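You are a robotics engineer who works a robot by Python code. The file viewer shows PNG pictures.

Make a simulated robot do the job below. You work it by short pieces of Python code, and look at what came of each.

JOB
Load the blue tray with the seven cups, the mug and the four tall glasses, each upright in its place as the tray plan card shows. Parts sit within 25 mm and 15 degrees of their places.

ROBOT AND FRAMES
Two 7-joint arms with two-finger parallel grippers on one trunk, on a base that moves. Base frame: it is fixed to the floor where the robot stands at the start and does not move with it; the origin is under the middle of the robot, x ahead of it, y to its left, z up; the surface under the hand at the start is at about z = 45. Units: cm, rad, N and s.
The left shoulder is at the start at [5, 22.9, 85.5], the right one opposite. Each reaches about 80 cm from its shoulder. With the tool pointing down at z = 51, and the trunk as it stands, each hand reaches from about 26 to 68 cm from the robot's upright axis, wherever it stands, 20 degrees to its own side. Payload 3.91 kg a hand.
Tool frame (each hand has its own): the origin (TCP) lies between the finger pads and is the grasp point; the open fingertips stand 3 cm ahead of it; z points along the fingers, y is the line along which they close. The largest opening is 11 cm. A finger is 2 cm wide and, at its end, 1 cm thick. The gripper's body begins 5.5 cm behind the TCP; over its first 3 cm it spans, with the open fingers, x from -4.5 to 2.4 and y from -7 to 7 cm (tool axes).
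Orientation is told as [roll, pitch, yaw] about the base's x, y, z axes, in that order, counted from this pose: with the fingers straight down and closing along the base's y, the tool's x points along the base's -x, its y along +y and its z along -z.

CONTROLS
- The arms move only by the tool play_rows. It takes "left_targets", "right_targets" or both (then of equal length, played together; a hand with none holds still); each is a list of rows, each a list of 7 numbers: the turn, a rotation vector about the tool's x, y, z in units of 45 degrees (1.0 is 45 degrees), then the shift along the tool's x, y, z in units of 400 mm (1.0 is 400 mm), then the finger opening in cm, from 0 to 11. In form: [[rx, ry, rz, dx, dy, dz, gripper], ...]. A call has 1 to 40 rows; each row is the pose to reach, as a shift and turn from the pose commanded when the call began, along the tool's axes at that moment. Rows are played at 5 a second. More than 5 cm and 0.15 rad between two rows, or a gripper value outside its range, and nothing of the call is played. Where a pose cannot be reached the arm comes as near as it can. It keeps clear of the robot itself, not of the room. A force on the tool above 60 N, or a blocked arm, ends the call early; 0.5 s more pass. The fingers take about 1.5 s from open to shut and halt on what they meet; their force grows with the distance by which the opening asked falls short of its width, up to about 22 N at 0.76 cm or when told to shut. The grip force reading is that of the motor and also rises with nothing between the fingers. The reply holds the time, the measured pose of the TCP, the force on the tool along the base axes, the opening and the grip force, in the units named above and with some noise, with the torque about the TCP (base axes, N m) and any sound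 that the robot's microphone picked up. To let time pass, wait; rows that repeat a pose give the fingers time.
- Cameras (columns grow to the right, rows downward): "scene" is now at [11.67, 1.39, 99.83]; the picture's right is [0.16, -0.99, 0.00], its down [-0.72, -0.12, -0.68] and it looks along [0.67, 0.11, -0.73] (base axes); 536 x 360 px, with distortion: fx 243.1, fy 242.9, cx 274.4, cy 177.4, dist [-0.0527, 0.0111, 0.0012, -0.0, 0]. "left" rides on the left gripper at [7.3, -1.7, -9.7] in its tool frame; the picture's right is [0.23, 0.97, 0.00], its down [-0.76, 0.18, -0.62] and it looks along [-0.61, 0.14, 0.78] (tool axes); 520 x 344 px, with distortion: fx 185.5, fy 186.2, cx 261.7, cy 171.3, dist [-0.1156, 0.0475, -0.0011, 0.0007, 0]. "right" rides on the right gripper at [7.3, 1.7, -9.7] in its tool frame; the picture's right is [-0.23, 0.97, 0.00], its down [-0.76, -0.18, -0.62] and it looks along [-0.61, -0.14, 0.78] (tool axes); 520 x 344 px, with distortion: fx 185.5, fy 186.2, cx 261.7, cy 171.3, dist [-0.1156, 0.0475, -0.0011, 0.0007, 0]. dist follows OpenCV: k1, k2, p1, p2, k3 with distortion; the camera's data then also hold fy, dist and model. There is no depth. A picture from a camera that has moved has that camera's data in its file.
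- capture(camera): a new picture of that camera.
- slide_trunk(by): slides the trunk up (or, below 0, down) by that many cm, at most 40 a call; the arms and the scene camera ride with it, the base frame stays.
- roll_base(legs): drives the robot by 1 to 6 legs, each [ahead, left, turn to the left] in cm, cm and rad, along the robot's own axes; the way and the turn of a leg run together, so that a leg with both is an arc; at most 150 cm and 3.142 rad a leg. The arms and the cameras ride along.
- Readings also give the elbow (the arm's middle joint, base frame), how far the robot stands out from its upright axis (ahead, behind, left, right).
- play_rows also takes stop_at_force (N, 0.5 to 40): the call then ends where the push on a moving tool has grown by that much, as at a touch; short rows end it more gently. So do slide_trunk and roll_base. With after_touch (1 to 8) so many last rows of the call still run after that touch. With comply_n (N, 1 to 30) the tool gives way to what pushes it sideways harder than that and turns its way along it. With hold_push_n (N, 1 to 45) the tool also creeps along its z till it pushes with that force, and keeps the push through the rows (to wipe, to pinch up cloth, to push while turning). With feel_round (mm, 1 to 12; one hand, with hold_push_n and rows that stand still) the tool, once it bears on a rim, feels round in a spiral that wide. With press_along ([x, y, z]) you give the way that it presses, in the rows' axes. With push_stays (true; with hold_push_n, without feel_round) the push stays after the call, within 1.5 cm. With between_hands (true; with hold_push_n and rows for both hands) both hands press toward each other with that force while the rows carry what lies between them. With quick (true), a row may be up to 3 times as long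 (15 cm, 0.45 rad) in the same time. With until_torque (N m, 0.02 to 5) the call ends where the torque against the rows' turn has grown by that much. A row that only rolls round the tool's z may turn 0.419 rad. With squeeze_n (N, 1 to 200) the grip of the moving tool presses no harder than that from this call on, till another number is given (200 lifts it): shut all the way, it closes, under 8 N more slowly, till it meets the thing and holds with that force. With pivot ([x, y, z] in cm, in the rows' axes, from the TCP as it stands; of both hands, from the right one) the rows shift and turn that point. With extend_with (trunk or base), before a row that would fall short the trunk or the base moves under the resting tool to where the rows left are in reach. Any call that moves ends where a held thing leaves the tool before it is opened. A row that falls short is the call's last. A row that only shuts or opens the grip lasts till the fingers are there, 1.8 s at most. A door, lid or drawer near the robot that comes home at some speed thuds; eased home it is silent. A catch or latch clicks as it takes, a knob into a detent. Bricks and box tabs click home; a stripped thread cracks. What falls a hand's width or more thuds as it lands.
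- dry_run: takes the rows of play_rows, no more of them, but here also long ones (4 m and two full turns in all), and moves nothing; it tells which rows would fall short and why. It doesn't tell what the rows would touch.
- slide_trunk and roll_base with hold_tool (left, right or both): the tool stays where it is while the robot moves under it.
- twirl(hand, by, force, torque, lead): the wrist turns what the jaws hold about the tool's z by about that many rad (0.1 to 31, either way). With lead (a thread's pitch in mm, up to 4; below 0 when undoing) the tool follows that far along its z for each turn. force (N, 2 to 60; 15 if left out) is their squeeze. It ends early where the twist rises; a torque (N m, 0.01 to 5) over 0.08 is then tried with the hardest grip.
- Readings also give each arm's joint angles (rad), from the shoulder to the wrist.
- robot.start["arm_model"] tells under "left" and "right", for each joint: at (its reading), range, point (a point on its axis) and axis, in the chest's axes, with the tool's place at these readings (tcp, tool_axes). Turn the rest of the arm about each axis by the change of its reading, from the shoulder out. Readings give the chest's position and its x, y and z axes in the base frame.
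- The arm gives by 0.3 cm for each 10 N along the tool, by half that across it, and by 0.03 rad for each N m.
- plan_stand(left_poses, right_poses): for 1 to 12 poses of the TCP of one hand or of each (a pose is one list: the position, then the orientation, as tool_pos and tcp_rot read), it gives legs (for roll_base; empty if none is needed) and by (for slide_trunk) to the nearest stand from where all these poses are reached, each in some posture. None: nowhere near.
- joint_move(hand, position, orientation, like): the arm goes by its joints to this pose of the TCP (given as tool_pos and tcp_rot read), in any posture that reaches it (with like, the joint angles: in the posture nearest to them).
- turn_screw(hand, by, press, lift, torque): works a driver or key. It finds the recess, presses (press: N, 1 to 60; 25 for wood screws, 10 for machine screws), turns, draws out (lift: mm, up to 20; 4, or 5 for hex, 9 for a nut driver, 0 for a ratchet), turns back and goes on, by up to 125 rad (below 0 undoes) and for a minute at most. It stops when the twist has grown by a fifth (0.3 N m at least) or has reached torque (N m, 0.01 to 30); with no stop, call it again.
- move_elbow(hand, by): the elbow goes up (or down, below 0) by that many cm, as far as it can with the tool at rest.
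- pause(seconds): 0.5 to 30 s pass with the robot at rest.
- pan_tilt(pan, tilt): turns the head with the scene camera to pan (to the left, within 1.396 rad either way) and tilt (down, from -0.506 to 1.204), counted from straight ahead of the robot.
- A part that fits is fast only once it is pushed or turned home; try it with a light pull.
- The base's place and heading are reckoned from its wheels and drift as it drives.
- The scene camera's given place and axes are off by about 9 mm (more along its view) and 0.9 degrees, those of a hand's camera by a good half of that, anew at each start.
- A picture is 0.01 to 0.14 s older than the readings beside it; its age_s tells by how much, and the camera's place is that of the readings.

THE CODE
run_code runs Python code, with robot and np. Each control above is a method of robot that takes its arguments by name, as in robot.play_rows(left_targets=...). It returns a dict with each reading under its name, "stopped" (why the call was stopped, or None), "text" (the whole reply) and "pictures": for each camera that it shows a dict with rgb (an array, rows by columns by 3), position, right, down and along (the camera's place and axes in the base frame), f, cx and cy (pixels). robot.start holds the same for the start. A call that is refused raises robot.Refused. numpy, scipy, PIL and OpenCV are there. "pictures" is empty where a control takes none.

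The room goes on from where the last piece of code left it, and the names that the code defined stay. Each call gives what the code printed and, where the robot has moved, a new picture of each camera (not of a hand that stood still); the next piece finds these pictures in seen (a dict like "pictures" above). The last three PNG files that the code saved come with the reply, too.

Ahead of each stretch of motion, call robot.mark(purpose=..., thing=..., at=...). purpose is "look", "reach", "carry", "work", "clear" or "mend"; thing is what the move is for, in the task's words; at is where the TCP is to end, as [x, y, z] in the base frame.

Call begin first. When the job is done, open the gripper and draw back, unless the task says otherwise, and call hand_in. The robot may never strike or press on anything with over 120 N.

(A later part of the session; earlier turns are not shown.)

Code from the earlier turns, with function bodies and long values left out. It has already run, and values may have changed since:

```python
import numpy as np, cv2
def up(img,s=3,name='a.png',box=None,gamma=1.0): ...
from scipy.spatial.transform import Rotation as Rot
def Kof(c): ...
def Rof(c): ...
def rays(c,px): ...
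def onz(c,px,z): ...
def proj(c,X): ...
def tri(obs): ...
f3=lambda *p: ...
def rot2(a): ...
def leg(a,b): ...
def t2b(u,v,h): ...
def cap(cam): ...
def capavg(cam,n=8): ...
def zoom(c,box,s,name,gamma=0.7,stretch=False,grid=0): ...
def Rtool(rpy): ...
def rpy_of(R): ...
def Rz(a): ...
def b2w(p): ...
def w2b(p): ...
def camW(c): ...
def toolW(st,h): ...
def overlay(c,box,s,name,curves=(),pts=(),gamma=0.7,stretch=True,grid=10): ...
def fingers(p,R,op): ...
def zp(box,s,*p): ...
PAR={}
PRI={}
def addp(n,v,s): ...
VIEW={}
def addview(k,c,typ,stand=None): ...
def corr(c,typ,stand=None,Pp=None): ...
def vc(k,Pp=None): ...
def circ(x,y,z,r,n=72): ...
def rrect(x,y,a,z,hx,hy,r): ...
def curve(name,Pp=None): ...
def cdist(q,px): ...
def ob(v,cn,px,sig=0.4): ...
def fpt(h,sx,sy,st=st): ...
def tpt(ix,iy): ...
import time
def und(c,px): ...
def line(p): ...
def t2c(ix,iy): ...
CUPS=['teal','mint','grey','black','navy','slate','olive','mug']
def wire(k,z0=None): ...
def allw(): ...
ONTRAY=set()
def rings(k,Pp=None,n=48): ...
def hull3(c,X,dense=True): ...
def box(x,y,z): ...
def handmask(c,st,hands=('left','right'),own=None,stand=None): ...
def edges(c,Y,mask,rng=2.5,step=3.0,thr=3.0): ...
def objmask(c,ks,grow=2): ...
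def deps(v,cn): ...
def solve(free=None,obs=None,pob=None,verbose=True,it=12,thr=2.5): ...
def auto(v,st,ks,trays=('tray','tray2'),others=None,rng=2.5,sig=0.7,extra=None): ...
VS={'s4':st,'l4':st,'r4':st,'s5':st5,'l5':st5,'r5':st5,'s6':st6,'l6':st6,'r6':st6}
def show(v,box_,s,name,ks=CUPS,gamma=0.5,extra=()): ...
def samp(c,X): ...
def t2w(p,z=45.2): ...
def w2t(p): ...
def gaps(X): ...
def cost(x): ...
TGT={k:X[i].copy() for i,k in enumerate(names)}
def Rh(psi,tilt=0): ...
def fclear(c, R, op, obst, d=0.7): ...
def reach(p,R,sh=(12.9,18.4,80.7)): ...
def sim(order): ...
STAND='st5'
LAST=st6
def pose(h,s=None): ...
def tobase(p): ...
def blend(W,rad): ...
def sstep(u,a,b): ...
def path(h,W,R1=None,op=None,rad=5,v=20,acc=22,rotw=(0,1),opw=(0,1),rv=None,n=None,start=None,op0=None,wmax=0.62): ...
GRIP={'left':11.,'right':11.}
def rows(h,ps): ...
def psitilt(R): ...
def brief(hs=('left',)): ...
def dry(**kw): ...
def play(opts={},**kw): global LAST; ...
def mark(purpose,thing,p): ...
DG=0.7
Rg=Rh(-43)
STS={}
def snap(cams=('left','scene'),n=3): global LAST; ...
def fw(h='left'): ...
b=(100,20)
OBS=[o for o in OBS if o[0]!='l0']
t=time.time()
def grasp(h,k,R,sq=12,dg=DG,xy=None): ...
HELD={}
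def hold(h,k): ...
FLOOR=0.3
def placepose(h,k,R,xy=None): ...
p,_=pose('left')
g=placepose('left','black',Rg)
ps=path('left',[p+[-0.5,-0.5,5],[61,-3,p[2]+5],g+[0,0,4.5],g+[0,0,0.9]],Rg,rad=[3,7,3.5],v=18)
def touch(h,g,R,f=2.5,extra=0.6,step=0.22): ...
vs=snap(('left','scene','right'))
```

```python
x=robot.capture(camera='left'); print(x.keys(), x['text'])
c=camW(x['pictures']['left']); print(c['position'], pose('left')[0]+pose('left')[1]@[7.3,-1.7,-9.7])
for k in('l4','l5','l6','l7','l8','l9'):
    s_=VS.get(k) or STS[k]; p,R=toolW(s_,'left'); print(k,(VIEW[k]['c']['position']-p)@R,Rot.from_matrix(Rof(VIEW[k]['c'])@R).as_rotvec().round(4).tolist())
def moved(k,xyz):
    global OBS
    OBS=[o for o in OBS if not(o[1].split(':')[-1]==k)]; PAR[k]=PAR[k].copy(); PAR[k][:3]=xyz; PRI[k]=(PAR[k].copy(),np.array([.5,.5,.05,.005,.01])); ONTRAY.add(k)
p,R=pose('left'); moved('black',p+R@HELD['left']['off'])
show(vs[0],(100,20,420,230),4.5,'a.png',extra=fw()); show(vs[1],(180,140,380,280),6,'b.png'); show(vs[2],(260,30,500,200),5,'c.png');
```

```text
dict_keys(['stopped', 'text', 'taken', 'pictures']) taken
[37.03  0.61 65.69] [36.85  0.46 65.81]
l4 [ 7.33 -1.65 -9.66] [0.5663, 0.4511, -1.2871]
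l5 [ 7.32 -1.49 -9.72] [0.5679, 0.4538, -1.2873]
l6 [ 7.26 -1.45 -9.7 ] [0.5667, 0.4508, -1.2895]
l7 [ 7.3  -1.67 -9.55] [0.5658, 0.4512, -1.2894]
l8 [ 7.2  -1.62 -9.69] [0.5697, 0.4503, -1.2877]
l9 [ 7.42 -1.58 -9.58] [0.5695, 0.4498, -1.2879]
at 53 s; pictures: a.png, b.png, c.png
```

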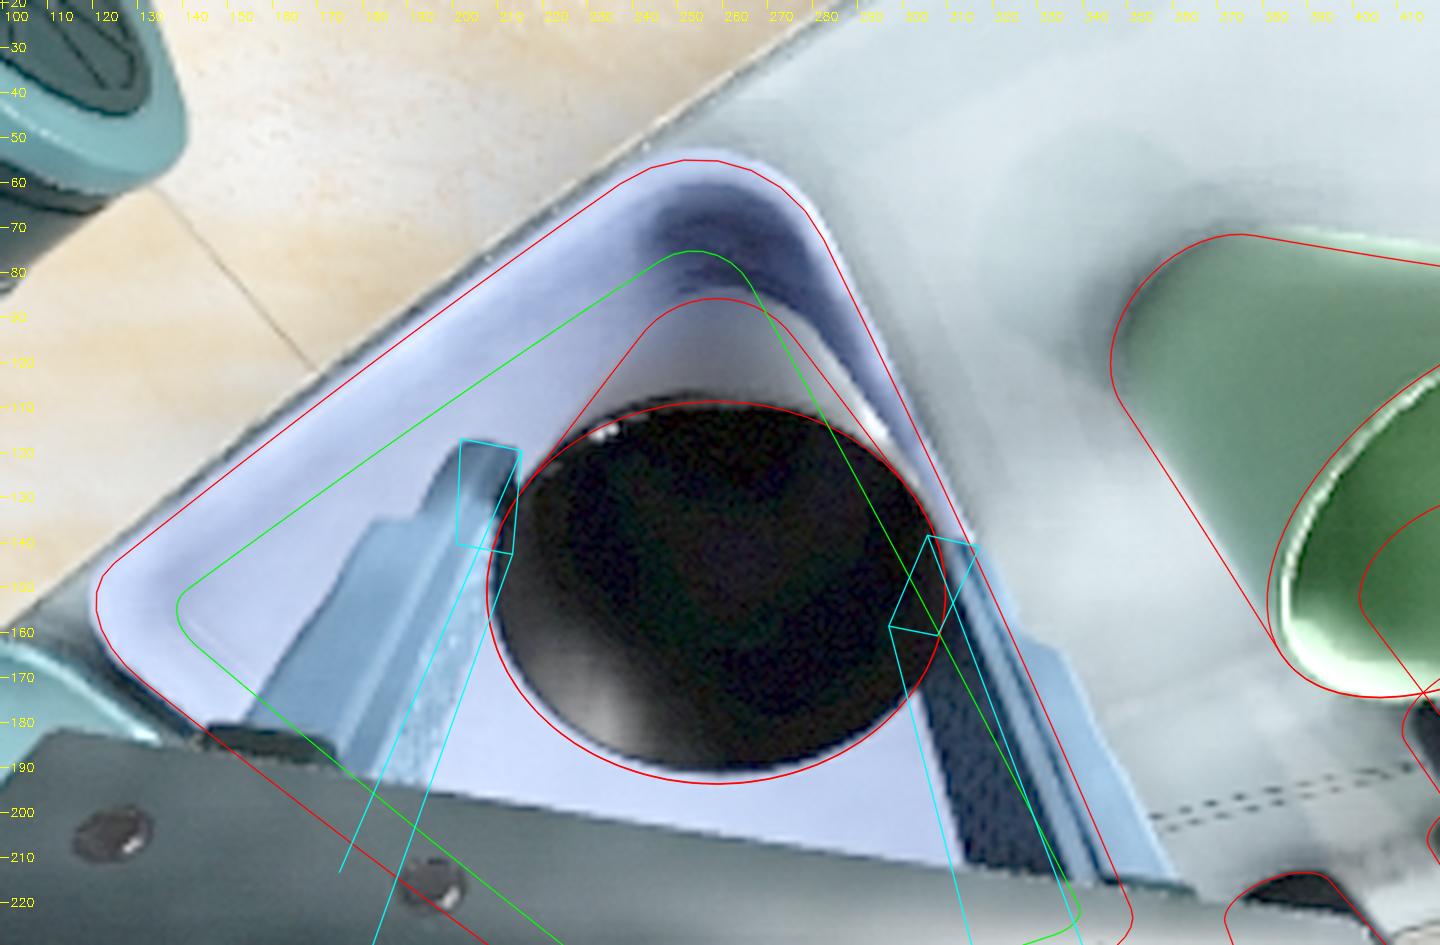

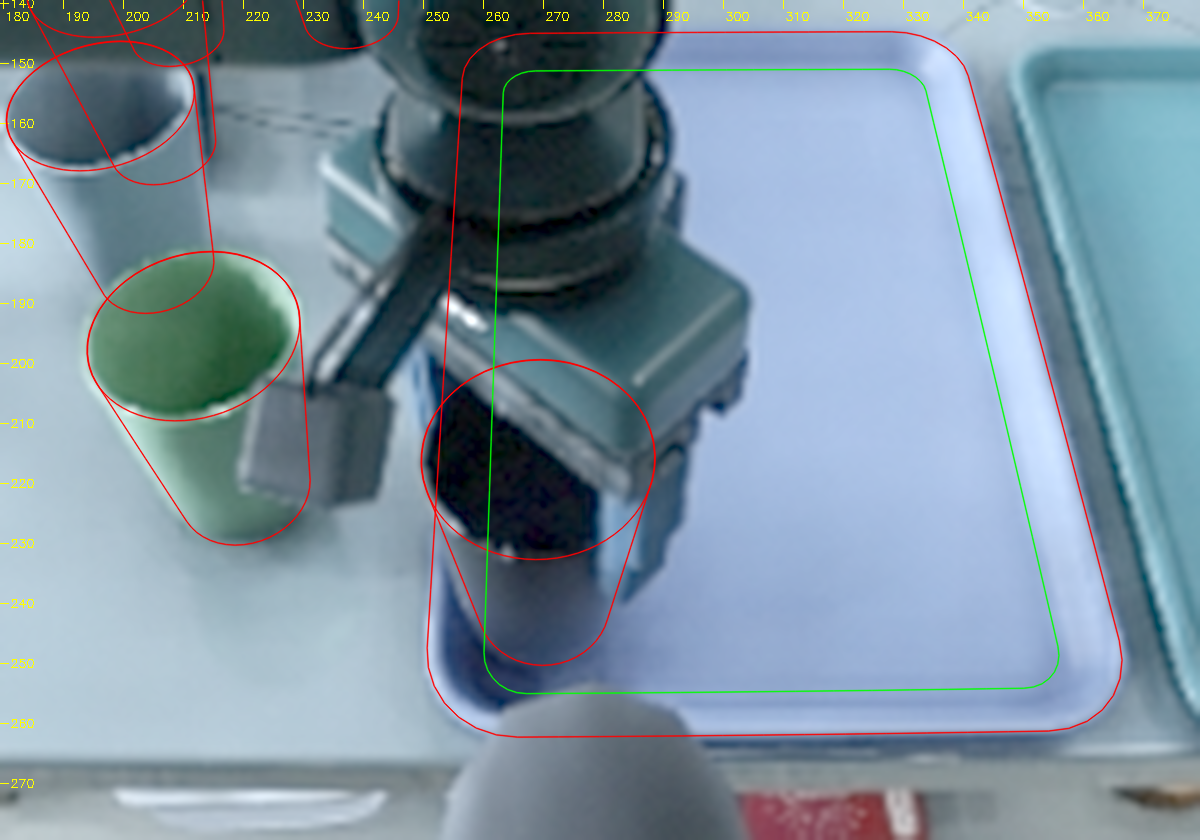

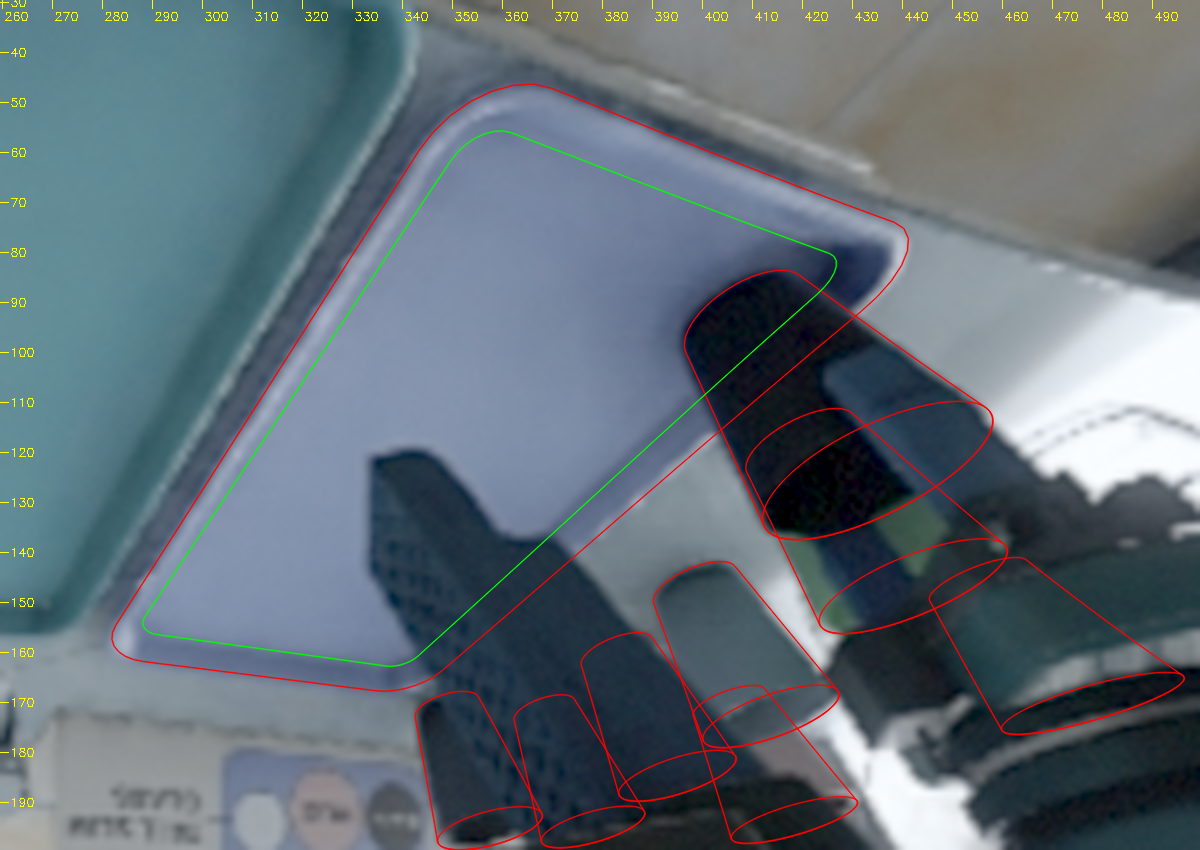

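```python
CAMT={}
for h in('left','right'):
    ks=[k for k in VIEW if k[0]==h[0] and (k in VS or k in STS)]; offs=[];Rs=[]
    for k in ks:
        s_=VS.get(k) or STS[k]; p,R=toolW(s_,h); offs.append((VIEW[k]['c']['position']-p)@R); Rs.append(Rof(VIEW[k]['c'])@R)
    CAMT[h]=(np.mean(offs,0),Rot.from_matrix(np.array(Rs)).mean().as_matrix())
print(CAMT['left'][0],CAMT['right'][0],[cap('left')['position'] for i in range(3)])
def campose(h,v=None):
    c=VIEW[v]['c'] if v else camW(cap(h)); R=Rof(c).T@CAMT[h][1]; p=c['position']-R@CAMT[h][0]; e=PAR[STAND]
    return Rz(e[2])@p+[e[0],e[1],0],Rz(e[2])@R
meas=pose
CMD={h:campose(h) for h in('left','right')}; print(CMD['left'][0],psitilt(CMD['left'][1]))
def pose(h,s=None): return meas(h,s) if s is not None else CMD[h]
def brief(hs=('left',)):
    s=LAST
    for h in hs:
        p,R=meas(h); print(h,'t',s['t'],'p',p,'err',p-CMD[h][0],'psi/tilt/roll',psitilt(R),'op',s[h+'_opening'],'gf',s[h+'_gripper_force'],'F',s[h+'_ft_force'],'q',np.round(s[h+'_joint angles'],2),'elbow',np.round(b2w(s[h+'_elbow']),1),'chest z',s['chest position'][2])
    if s['stopped']: print('STOPPED',s['stopped'][:110])
    ex={k:v for k,v in s.items() if not k.startswith(('left_','right_','stopped','left joints','right joints')) and k not in('text','t','pictures','trunk travel left (down, up)','robot x, y, heading','stands out','chest position','chest axes','head pan, tilt','stops so far')}
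    if ex: print(ex)
def play(opts={},**kw):
    global LAST
    LAST=robot.play_rows(**{h+'_targets':rows(h,ps) for h,ps in kw.items()},**opts)
    for h,ps in kw.items():
        GRIP[h]=ps[-1][2]; CMD[h]=(ps[-1][0].copy(),ps[-1][1].copy())
        if LAST['stopped']:
            pm,Rm=campose(h)
            if 'as much as was asked' in LAST['stopped'] and np.ptp([p[:2] for p,_,_ in ps],axis=0).max()<0.05: CMD[h][0][2]=pm[2]
            else: CMD[h]=(pm,Rm)
    brief(tuple(kw)); return LAST
def fw(h='left'): return [(f,(0,255,255)) for f in fingers(*campose(h),LAST[h+'_opening'])]
def hoverpose(k,R,up=4.5,dg=DG): o=PAR[k]; return o[:3]-dg*R[:,2]+[0,0,up]
def release_to(h,op_rel,W,R1,op,rise=4.5,rad=4,rotw=(0.15,0.9),v=22,opw=(0.25,0.8)):
    p,R=pose(h)
    return [(p,R,op_rel)]+path(h,[p+[0,0,rise+1.5]]+list(W),R1,op,rad=[(2.5,8)]+[rad]*(len(W)-1),rotw=rotw,opw=opw,op0=op_rel,v=v)
Rg=Rh(-10,8); hov=hoverpose('navy',Rg)
ps=release_to('left',8.4,[hov+[-1.5,-0.5,2.5],hov],Rg,9.0)
print(len(ps),dry(left=ps)); print(np.array([x[0] for x in ps]))
```

```text
[ 7.31 -1.58 -9.65] [ 7.16  1.75 -9.68] [array([96.34, 12.25, 65.69]), array([96.34, 12.25, 65.69]), array([96.34, 12.25, 65.69])]
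[43.29 -3.17 56.05] [-43.    0.    0.2]
17 every row is in reach
[[43.29 -3.17 56.05]
 [43.29 -3.17 56.45]
 [43.29 -3.17 57.67]
 [43.29 -3.17 59.45]
 [43.77 -2.79 60.75]
 [45.23 -1.61 61.61]
 [47.44  0.17 62.07]
 [50.31  2.47 62.23]
 [53.16  4.76 62.31]
 [55.89  6.96 62.38]
 [58.72  9.23 62.45]
 [61.15 11.19 62.52]
 [63.15 12.76 62.42]
 [64.7  13.83 61.82]
 [65.7  14.39 61.  ]
 [66.2  14.61 60.35]
 [66.35 14.67 60.12]]
at 53 s; pictures: scene
```

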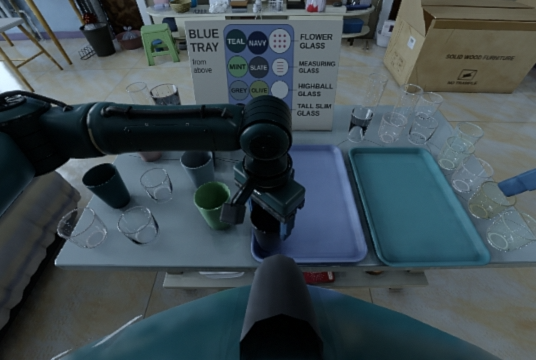

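```python
def go_next(h,ps,kprev,knext,at):
    mark("clear",kprev,ps[0][0]); play(**{h:ps[:1]})
    mark("reach",knext,at); play(**{h:ps[1:]})
go_next('left',ps,"the black cup","the navy cup",hov-[0,0,4.5])
vs=snap(('left','scene','right'))
show(vs[0],(100,0,420,230),4.5,'a.png',extra=fw()); show(vs[1],(140,80,380,280),5,'b.png'); show(vs[2],(260,30,500,200),5,'c.png');
```

```text
left t 53.2 p [43.35 -3.26 56.11] err [ 0.07 -0.09  0.06] psi/tilt/roll [-43.1   0.    0.1] op 8.44 gf 0.1 F [-0.6, 0.0, 0.5] q [ 1.4   0.34 -1.56  1.94  1.4  -1.59  0.84] elbow [42.6 26.8 75.1] chest z 80.22
left t 56.8 p [66.62 14.36 60.34] err [ 0.27 -0.3   0.22] psi/tilt/roll [-10.3   8.1   0.1] op 8.94 gf 0.1 F [0.0, 0.5, 0.2] q [ 1.46  0.55 -1.43  1.28  1.39 -1.5   0.53] elbow [40.2 33.  77.6] chest z 80.34
at 57 s; pictures: scene, left, a.png, b.png, c.png
```

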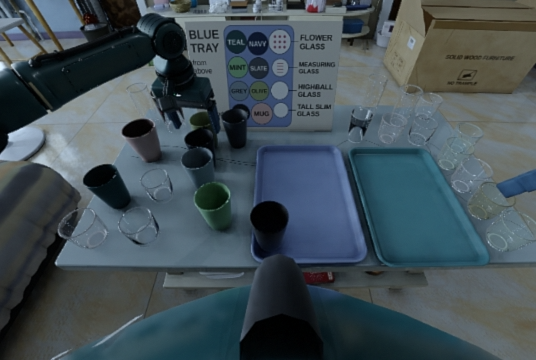

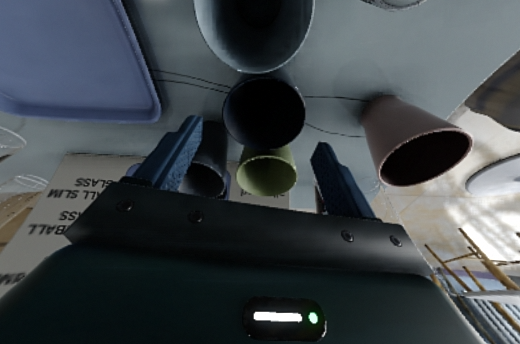

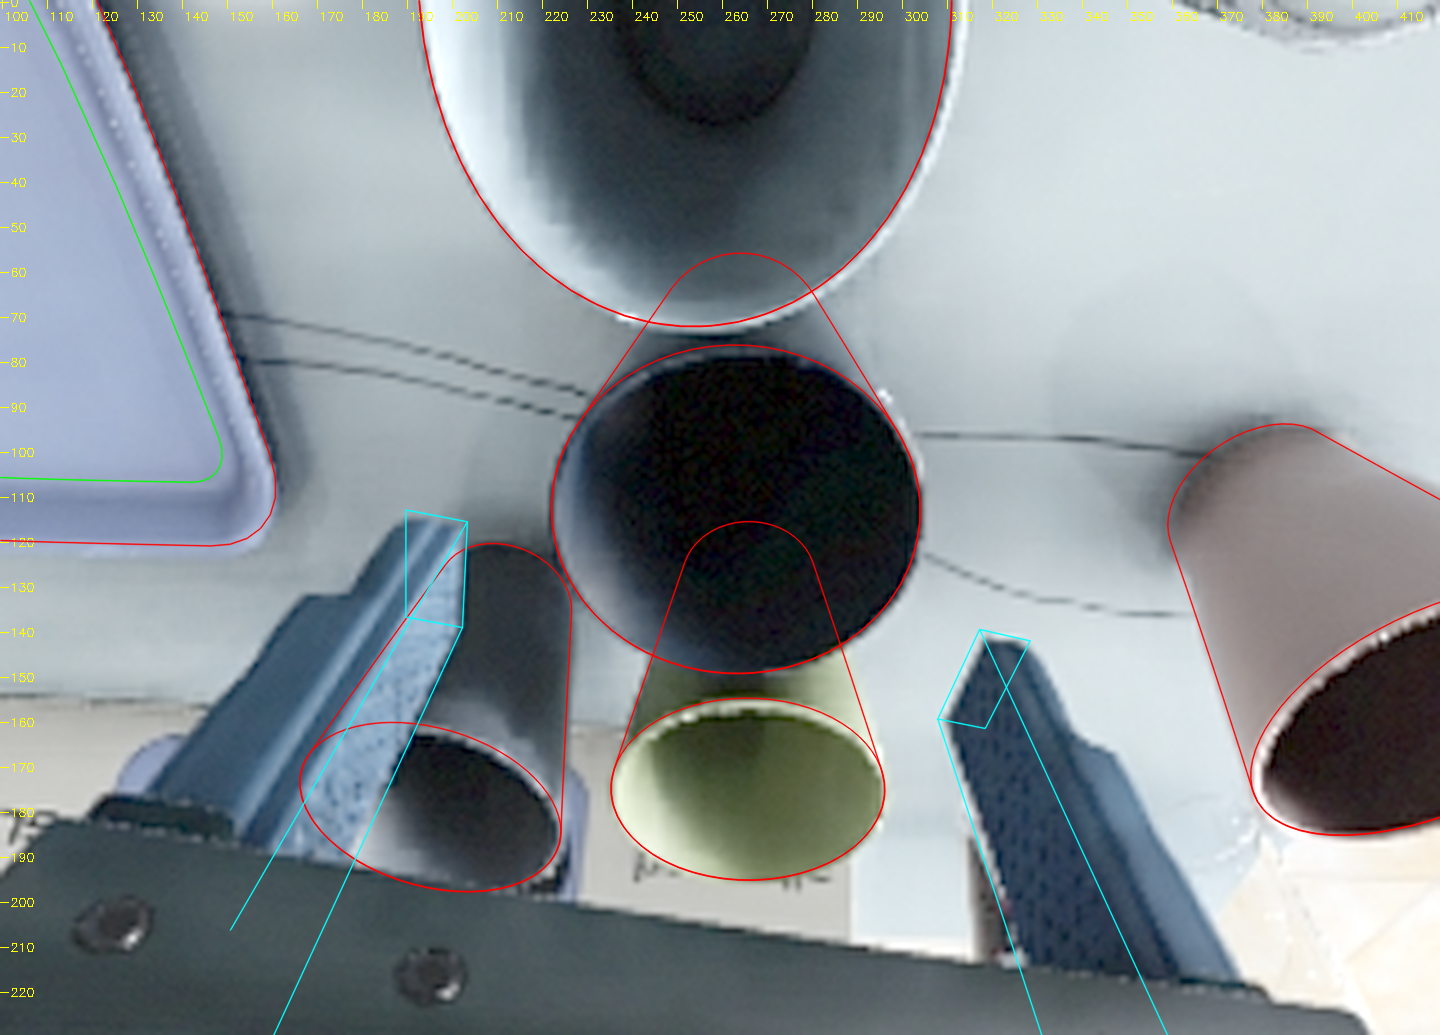

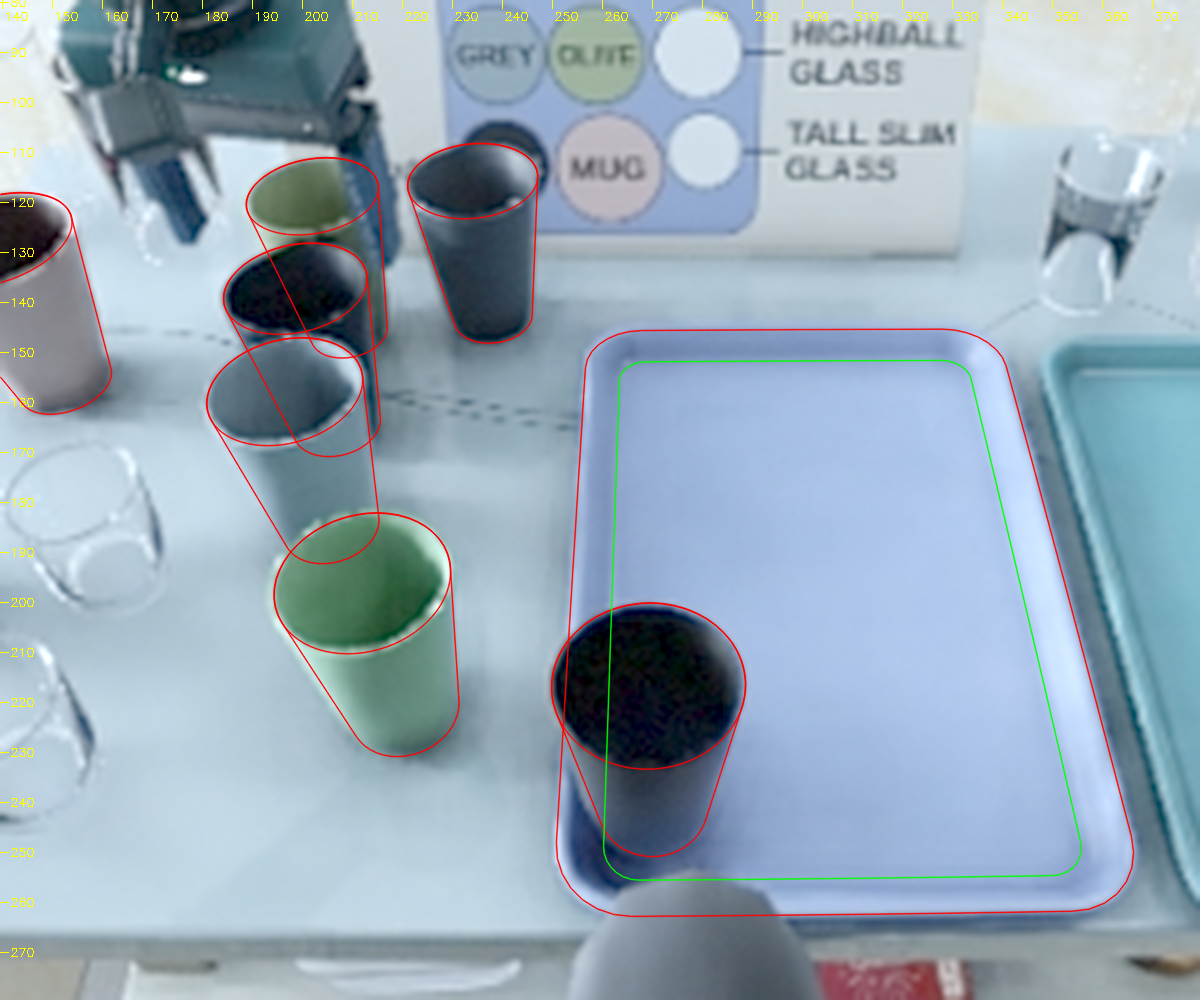

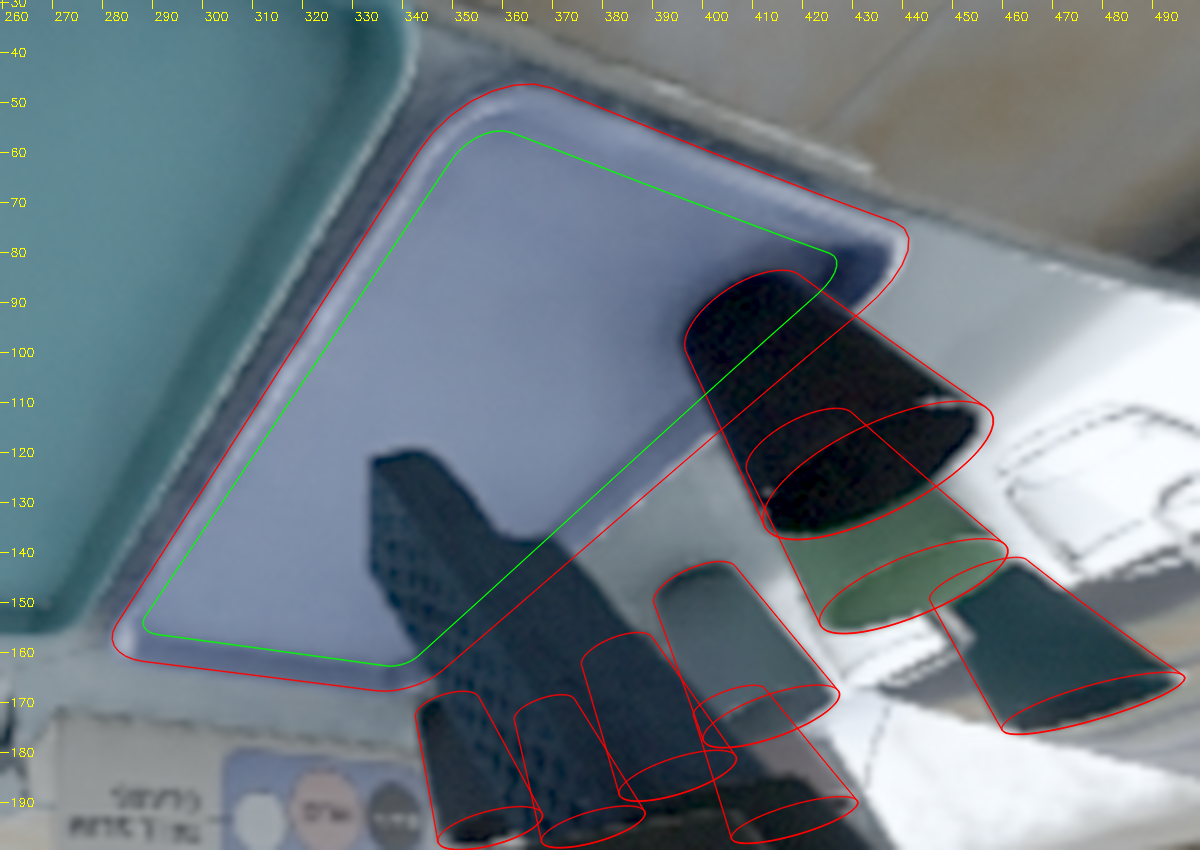

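```python
def sync(h,w=0.7):
    pm,Rm=campose(h); p,R=CMD[h]; dv=Rot.from_matrix(Rm@R.T).as_rotvec(); print('sync',pm-p,np.round(np.degrees(dv),2))
    CMD[h]=(p+w*(pm-p),Rot.from_rotvec(w*0.7*dv).as_matrix()@R)
def hold(h,k):
    p,R=campose(h); o=PAR[k]; off=R.T@(o[:3]-p); print('offset',off); off[1]=0; HELD[h]=dict(k=k,off=off,z=p[2])
sync('left')
g=grasp('left','navy',Rg); hold('left','navy'); sync('left',0.5)
vs=snap(('left',)); show(vs[0],(100,0,420,230),4,'a.png',extra=fw())
p,_=pose('left'); Rp=Rh(-22,8); g=placepose('left','navy',Rp)
ps=path('left',[p+[0,-0.3,5],g+[0,0,4.7],g+[0,0,1.0]],Rp,rad=[(3.5,5),(5,3.5)],v=18,rotw=(0.2,0.85))
print(len(ps),dry(left=ps))
if 6.7<LAST['left_opening']<7.3:
    mark("carry","the navy cup",g); play(left=ps); sync('left',0.9)
    vs=snap(('left','scene'))
    p,R=campose('left'); moved('navy',p+R@HELD['left']['off']); print(w2t(PAR['navy']),TGT['navy'])
    show(vs[0],(100,0,420,230),4,'b.png',extra=fw())
```

```text
sync [ 0.12 -0.14  0.18] [ 0.25 -0.02 -0.09]
left t 59.7 p [66.39 14.64 55.61] err [ 0.04 -0.03 -0.01] psi/tilt/roll [-10.2   8.1   0.1] op 7.05 gf 10.2 F [0.2, -0.2, -0.1] q [ 1.38  0.55 -1.45  1.27  1.34 -1.43  0.53] elbow [39.9 32.9 75.5] chest z 80.34
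offset [-0.03 -0.04  0.6 ]
sync [-0.01  0.04 -0.1 ] [ 0.19 -0.05 -0.13]
14 every row is in reach
left t 62.8 p [ 66.61 -10.17  56.86] err [ 0.24 -0.01  0.04] psi/tilt/roll [-21.8   8.1  -0.2] op 7.04 gf 10.5 F [0.5, 0.4, -0.3] q [ 1.45 -0.14 -1.48  0.74  1.34 -1.43  0.49] elbow [43.2 12.1 76.7] chest z 80.03
sync [-0.   -0.01  0.18] [-0.31  0.01  0.33]
[10.88  0.78] [10.88  0.79]
at 63 s; pictures: scene, left, a.png, b.png
```

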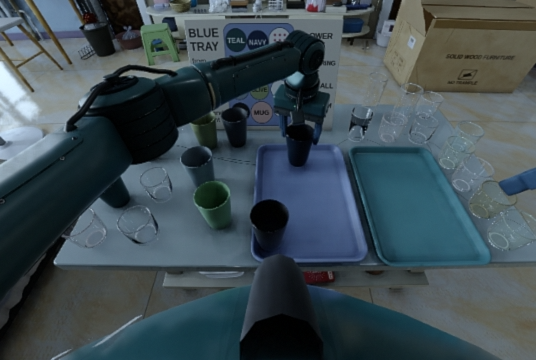

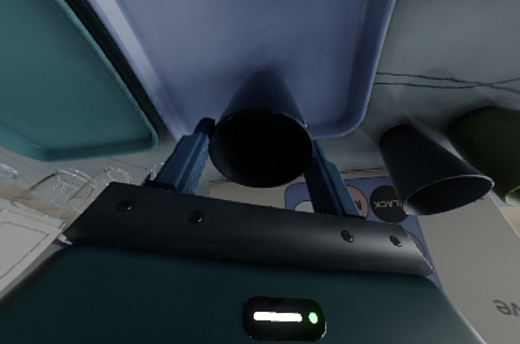

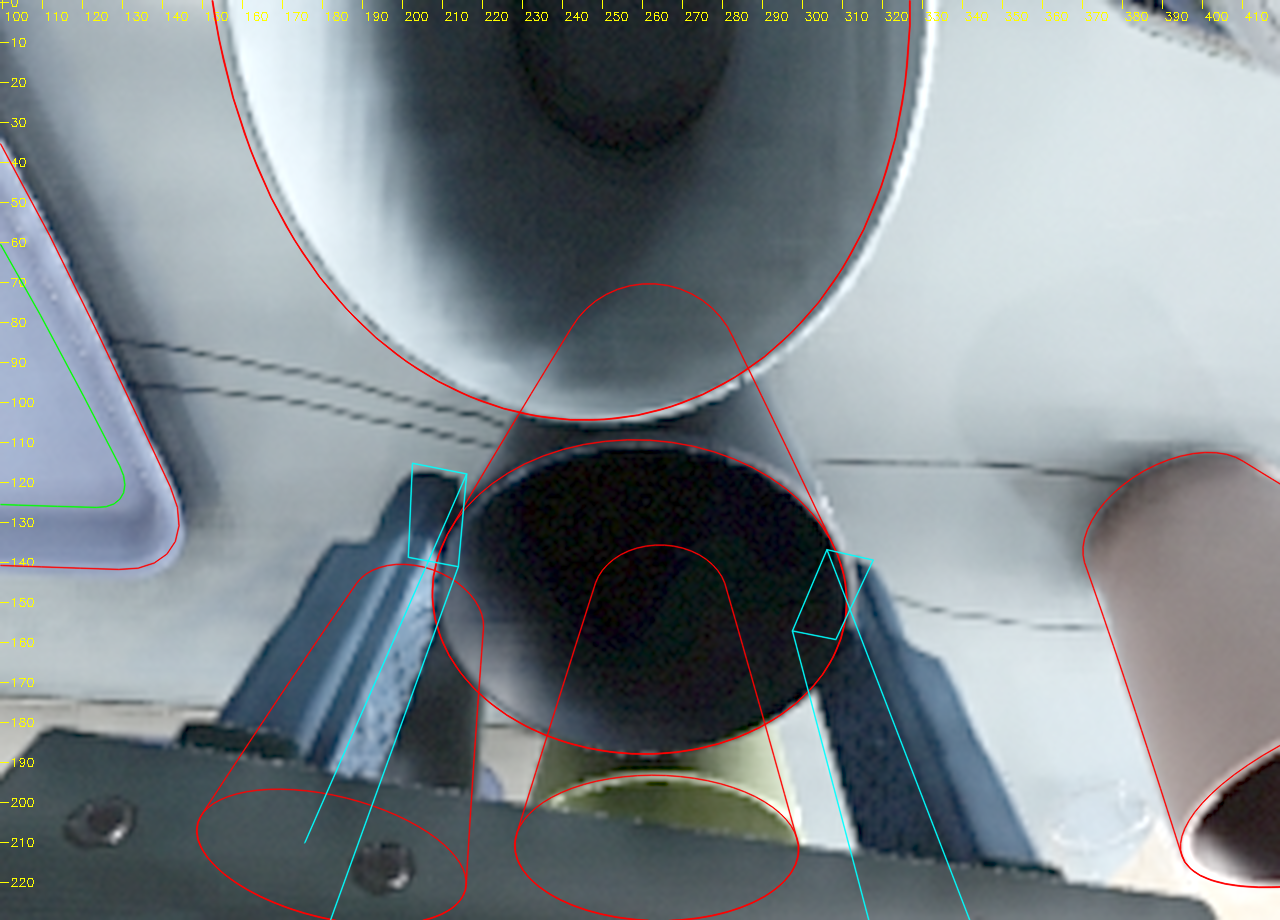

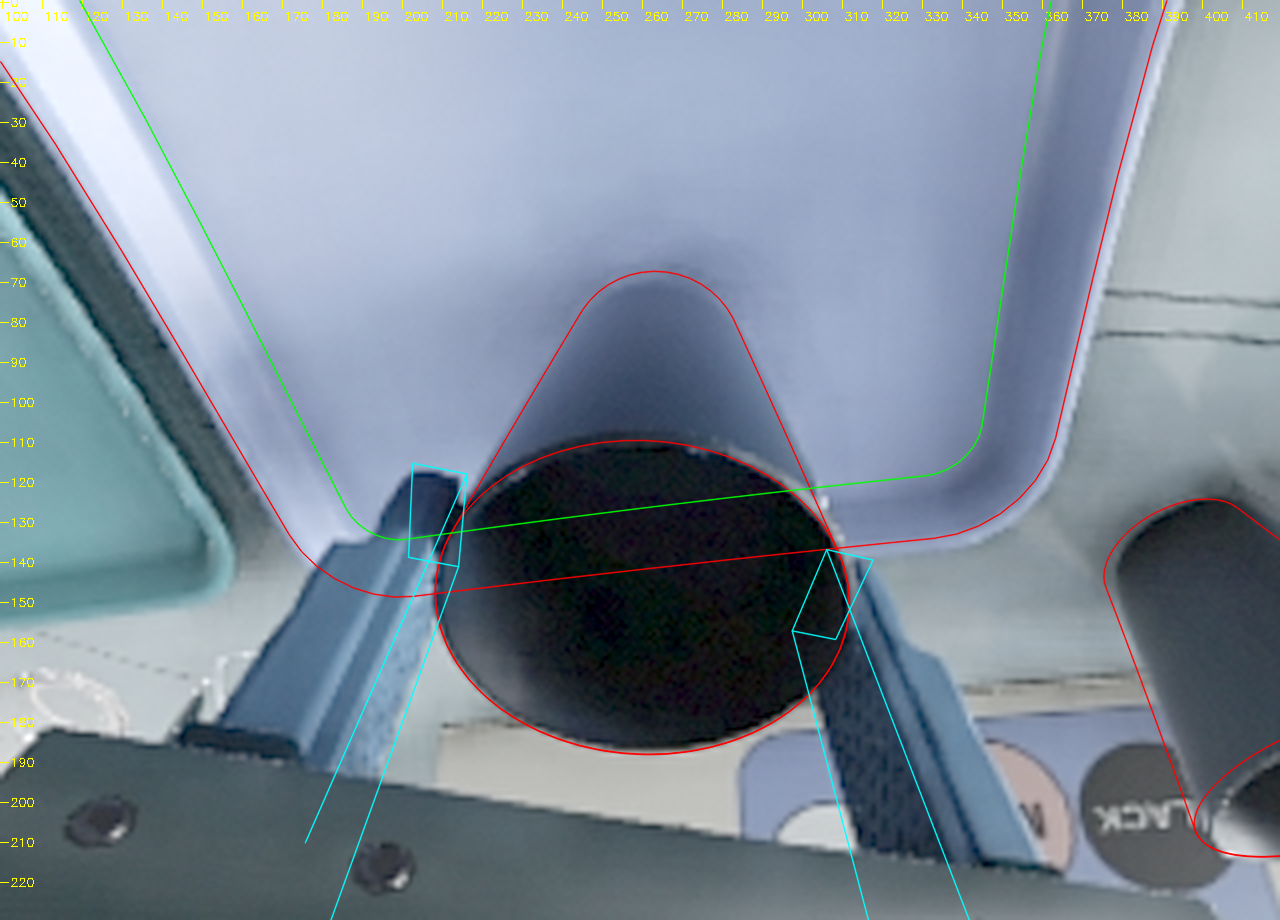

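```python
def setdown(h,k,g,R):
    touch(h,g,R,f=2.5,extra=0.35,step=0.25)
    p,Rm=campose(h); c=p+Rm@HELD[h]['off']; moved(k,[c[0],c[1],c[2]]); print(k,'on tray',w2t(c),'aim',TGT[k],'rim z',c[2])
setdown('left','navy',g,Rp)
Rg=Rh(-42,18); hov=hoverpose('slate',Rg)
ps=release_to('left',8.6,[hov+[-1,-1.5,2],hov],Rg,9.0)
d=dry(left=ps); print(len(ps),d)
if 'every row' in d and abs(meas('left')[0][2]-g[2])<0.45:
    go_next('left',ps,"the navy cup","the slate cup",hov-[0,0,4.5]); sync('left')
    vs=snap(('left','scene','right'))
    show(vs[0],(100,0,420,230),4,'a.png',extra=fw()); show(vs[1],(140,80,380,280),5,'b.png')
```

```text
left t 64.5 p [ 66.51 -10.23  55.99] err [ 0.14 -0.06  0.12] psi/tilt/roll [-22.4   8.    0.2] op 7.04 gf 10.3 F [-0.4, 0.7, 0.5] q [ 1.43 -0.14 -1.48  0.72  1.33 -1.42  0.48] elbow [43.2 12.2 76.2] chest z 80.03
STOPPED stopped in row 6 (left hand): the force on the tool changed by as much as was asked; the commanded pose now li
navy on tray [10.79  0.83] aim [10.88  0.79] rim z 55.27527720996986
14 every row is in reach
left t 65.0 p [ 66.52 -10.22  55.98] err [ 0.15 -0.05  0.11] psi/tilt/roll [-22.4   8.    0.2] op 8.66 gf 0.0 F [0.5, 0.0, -0.4] q [ 1.43 -0.14 -1.48  0.72  1.33 -1.42  0.48] elbow [43.  12.1 75.8] chest z 80.03
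left t 67.9 p [75.43  6.93 60.14] err [ 0.04 -0.11  0.07] psi/tilt/roll [-42.3  17.9   0.3] op 8.9 gf 0.1 F [0.4, -0.7, 0.4] q [ 1.45  0.19 -1.32  0.67  1.4  -1.32 -0.29] elbow [43.6 22.3 77.4] chest z 80.23
sync [-0.05 -0.08 -0.01] [ 0.16 -0.02 -0.2 ]
at 68 s; pictures: scene, left, a.png, b.png
```

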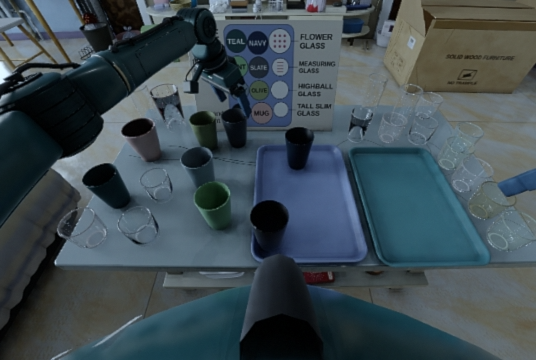

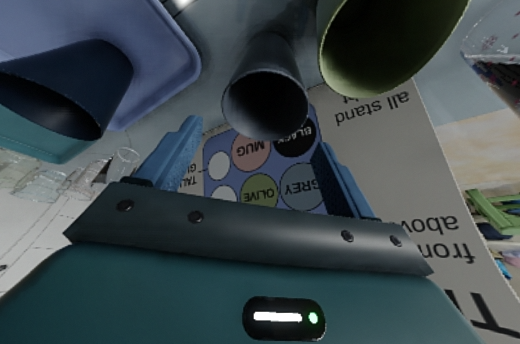

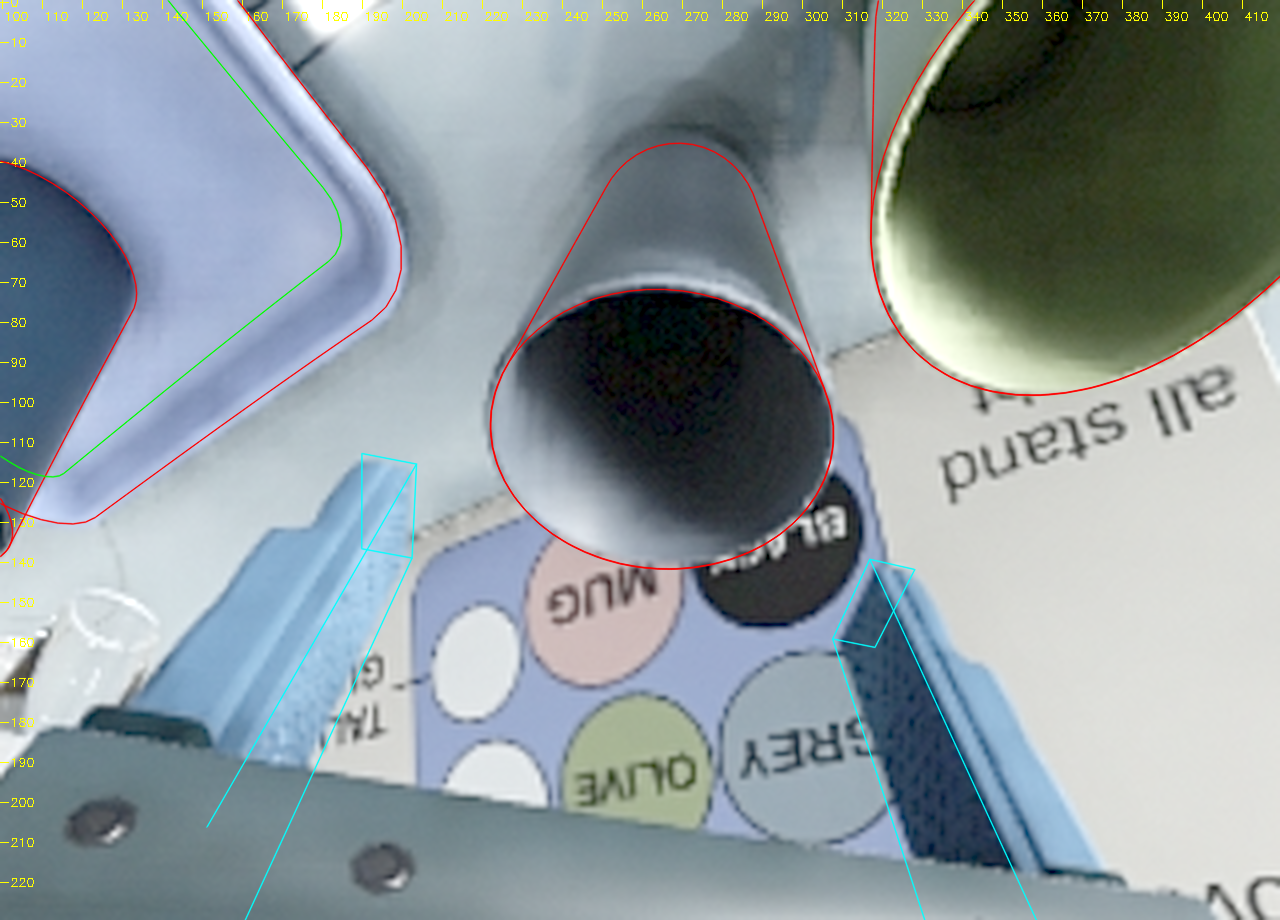

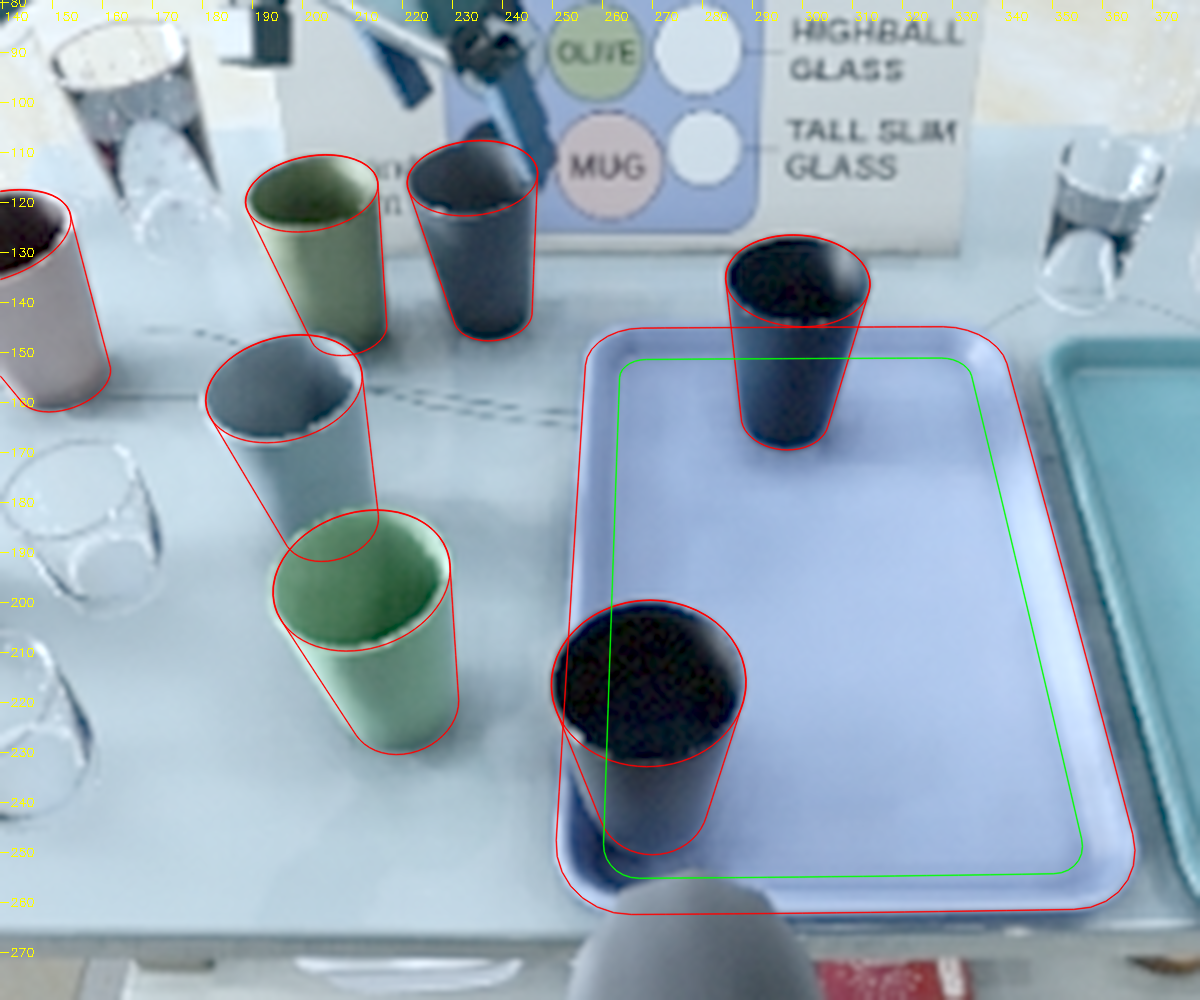

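```python
OBST=CUPS+['x1','x2','x3','gA','gB','gC','gD','gF']
def carrygap(h,ps):
    H_=HELD[h]; o=PAR[H_['k']]; hh=o[2]-PAR['tab'][0]-(FLOOR if H_['k'] in ONTRAY else 0); res={}
    Pp=np.array([p+R@H_['off'] for p,R,_ in [(*pose(h),0)]+list(ps)]); t=np.linspace(0,len(Pp)-1,len(Pp)*6); Pp=np.stack([np.interp(t,np.arange(len(Pp)),Pp[:,j]) for j in range(3)],1)
    for k in OBST:
        if k==H_['k']: continue
        q=PAR[k]; best=9
        for c in Pp:
            z=min(q[2],c[2])
            if c[2]-hh>q[2]+1: continue
            f=np.clip((c[2]-z)/hh,0,1); f2=(q[2]-z)/(q[2]-45)
            best=min(best,np.linalg.norm(c[:2]-q[:2])-(o[3]+(o[4]-o[3])*f)-(q[3]+(q[4]-q[3])*f2))
        if best<3: res[k]=round(float(best),2)
    return res
def fitobj(ks,vs,rng=3,others=None,trays=()):
    for it in range(2):
        ao=sum([auto(v,STS[v],ks,trays=trays,others=others or CUPS,rng=rng) for v in vs],[])
        solve(ks,ao,[],verbose=False,it=4)
    return ao
old=PAR['slate'].copy(); PRI['slate']=(old.copy(),np.array([.12,.12,.02,.005,.01])); fitobj(['slate'],vs[:1]); print(PAR['slate']-old)
g=grasp('left','slate',Rg); hold('left','slate'); sync('left',0.5)
p,_=pose('left'); Rp=Rh(-5,18); g=placepose('left','slate',Rp)
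ps=path('left',[p+[-0.6,-0.4,5],[58.5,-0.5,p[2]+5],g+[-0.6,0,4.7],g+[0,0,1.0]],Rp,rad=[(3.5,5),7,(4,3.2)],v=18,rotw=(0.15,0.85))
d=dry(left=ps); cg=carrygap('left',ps); print(len(ps),d,cg)
if 6.7<LAST['left_opening']<7.3 and 'every row' in d and min(cg.values())>0.4:
    mark("carry","the slate cup",g); play(left=ps); sync('left',0.8)
    vs=snap(('left','scene'))
    p,R=campose('left'); moved('slate',p+R@HELD['left']['off']); print(w2t(PAR['slate']),TGT['slate'])
    show(vs[0],(100,0,420,230),4,'b.png',extra=fw())
```

```text
[-0.24  0.1   0.03  0.    0.01]
left t 70.7 p [75.37  7.14 55.66] err [0.22 0.   0.05] psi/tilt/roll [-42.3  17.9   0.3] op 7.04 gf 10.3 F [-0.1, 0.0, -0.8] q [ 1.38  0.18 -1.32  0.65  1.38 -1.25 -0.31] elbow [43.2 22.3 74.6] chest z 80.23
offset [-0.09 -0.1   0.62]
sync [ 0.02  0.11 -0.1 ] [ 0.18 -0.05 -0.17]
16 every row is in reach {'navy': 0.7, 'olive': 1.43}
left t 74.2 p [ 58.75 -11.35  56.95] err [ 0.21 -0.2   0.14] psi/tilt/roll [-5.3 18.1  0. ] op 7.04 gf 10.1 F [0.1, 0.0, 0.5] q [ 1.4   0.04 -1.51  1.37  1.09 -1.48  1.23] elbow [43.6 17.5 75. ] chest z 80.18
sync [ 0.13 -0.2   0.08] [-0.05 -0.05 -0.21]
[ 3.34 -0.28] [ 3.21 -0.08]
at 74 s; pictures: scene, left, b.png
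```

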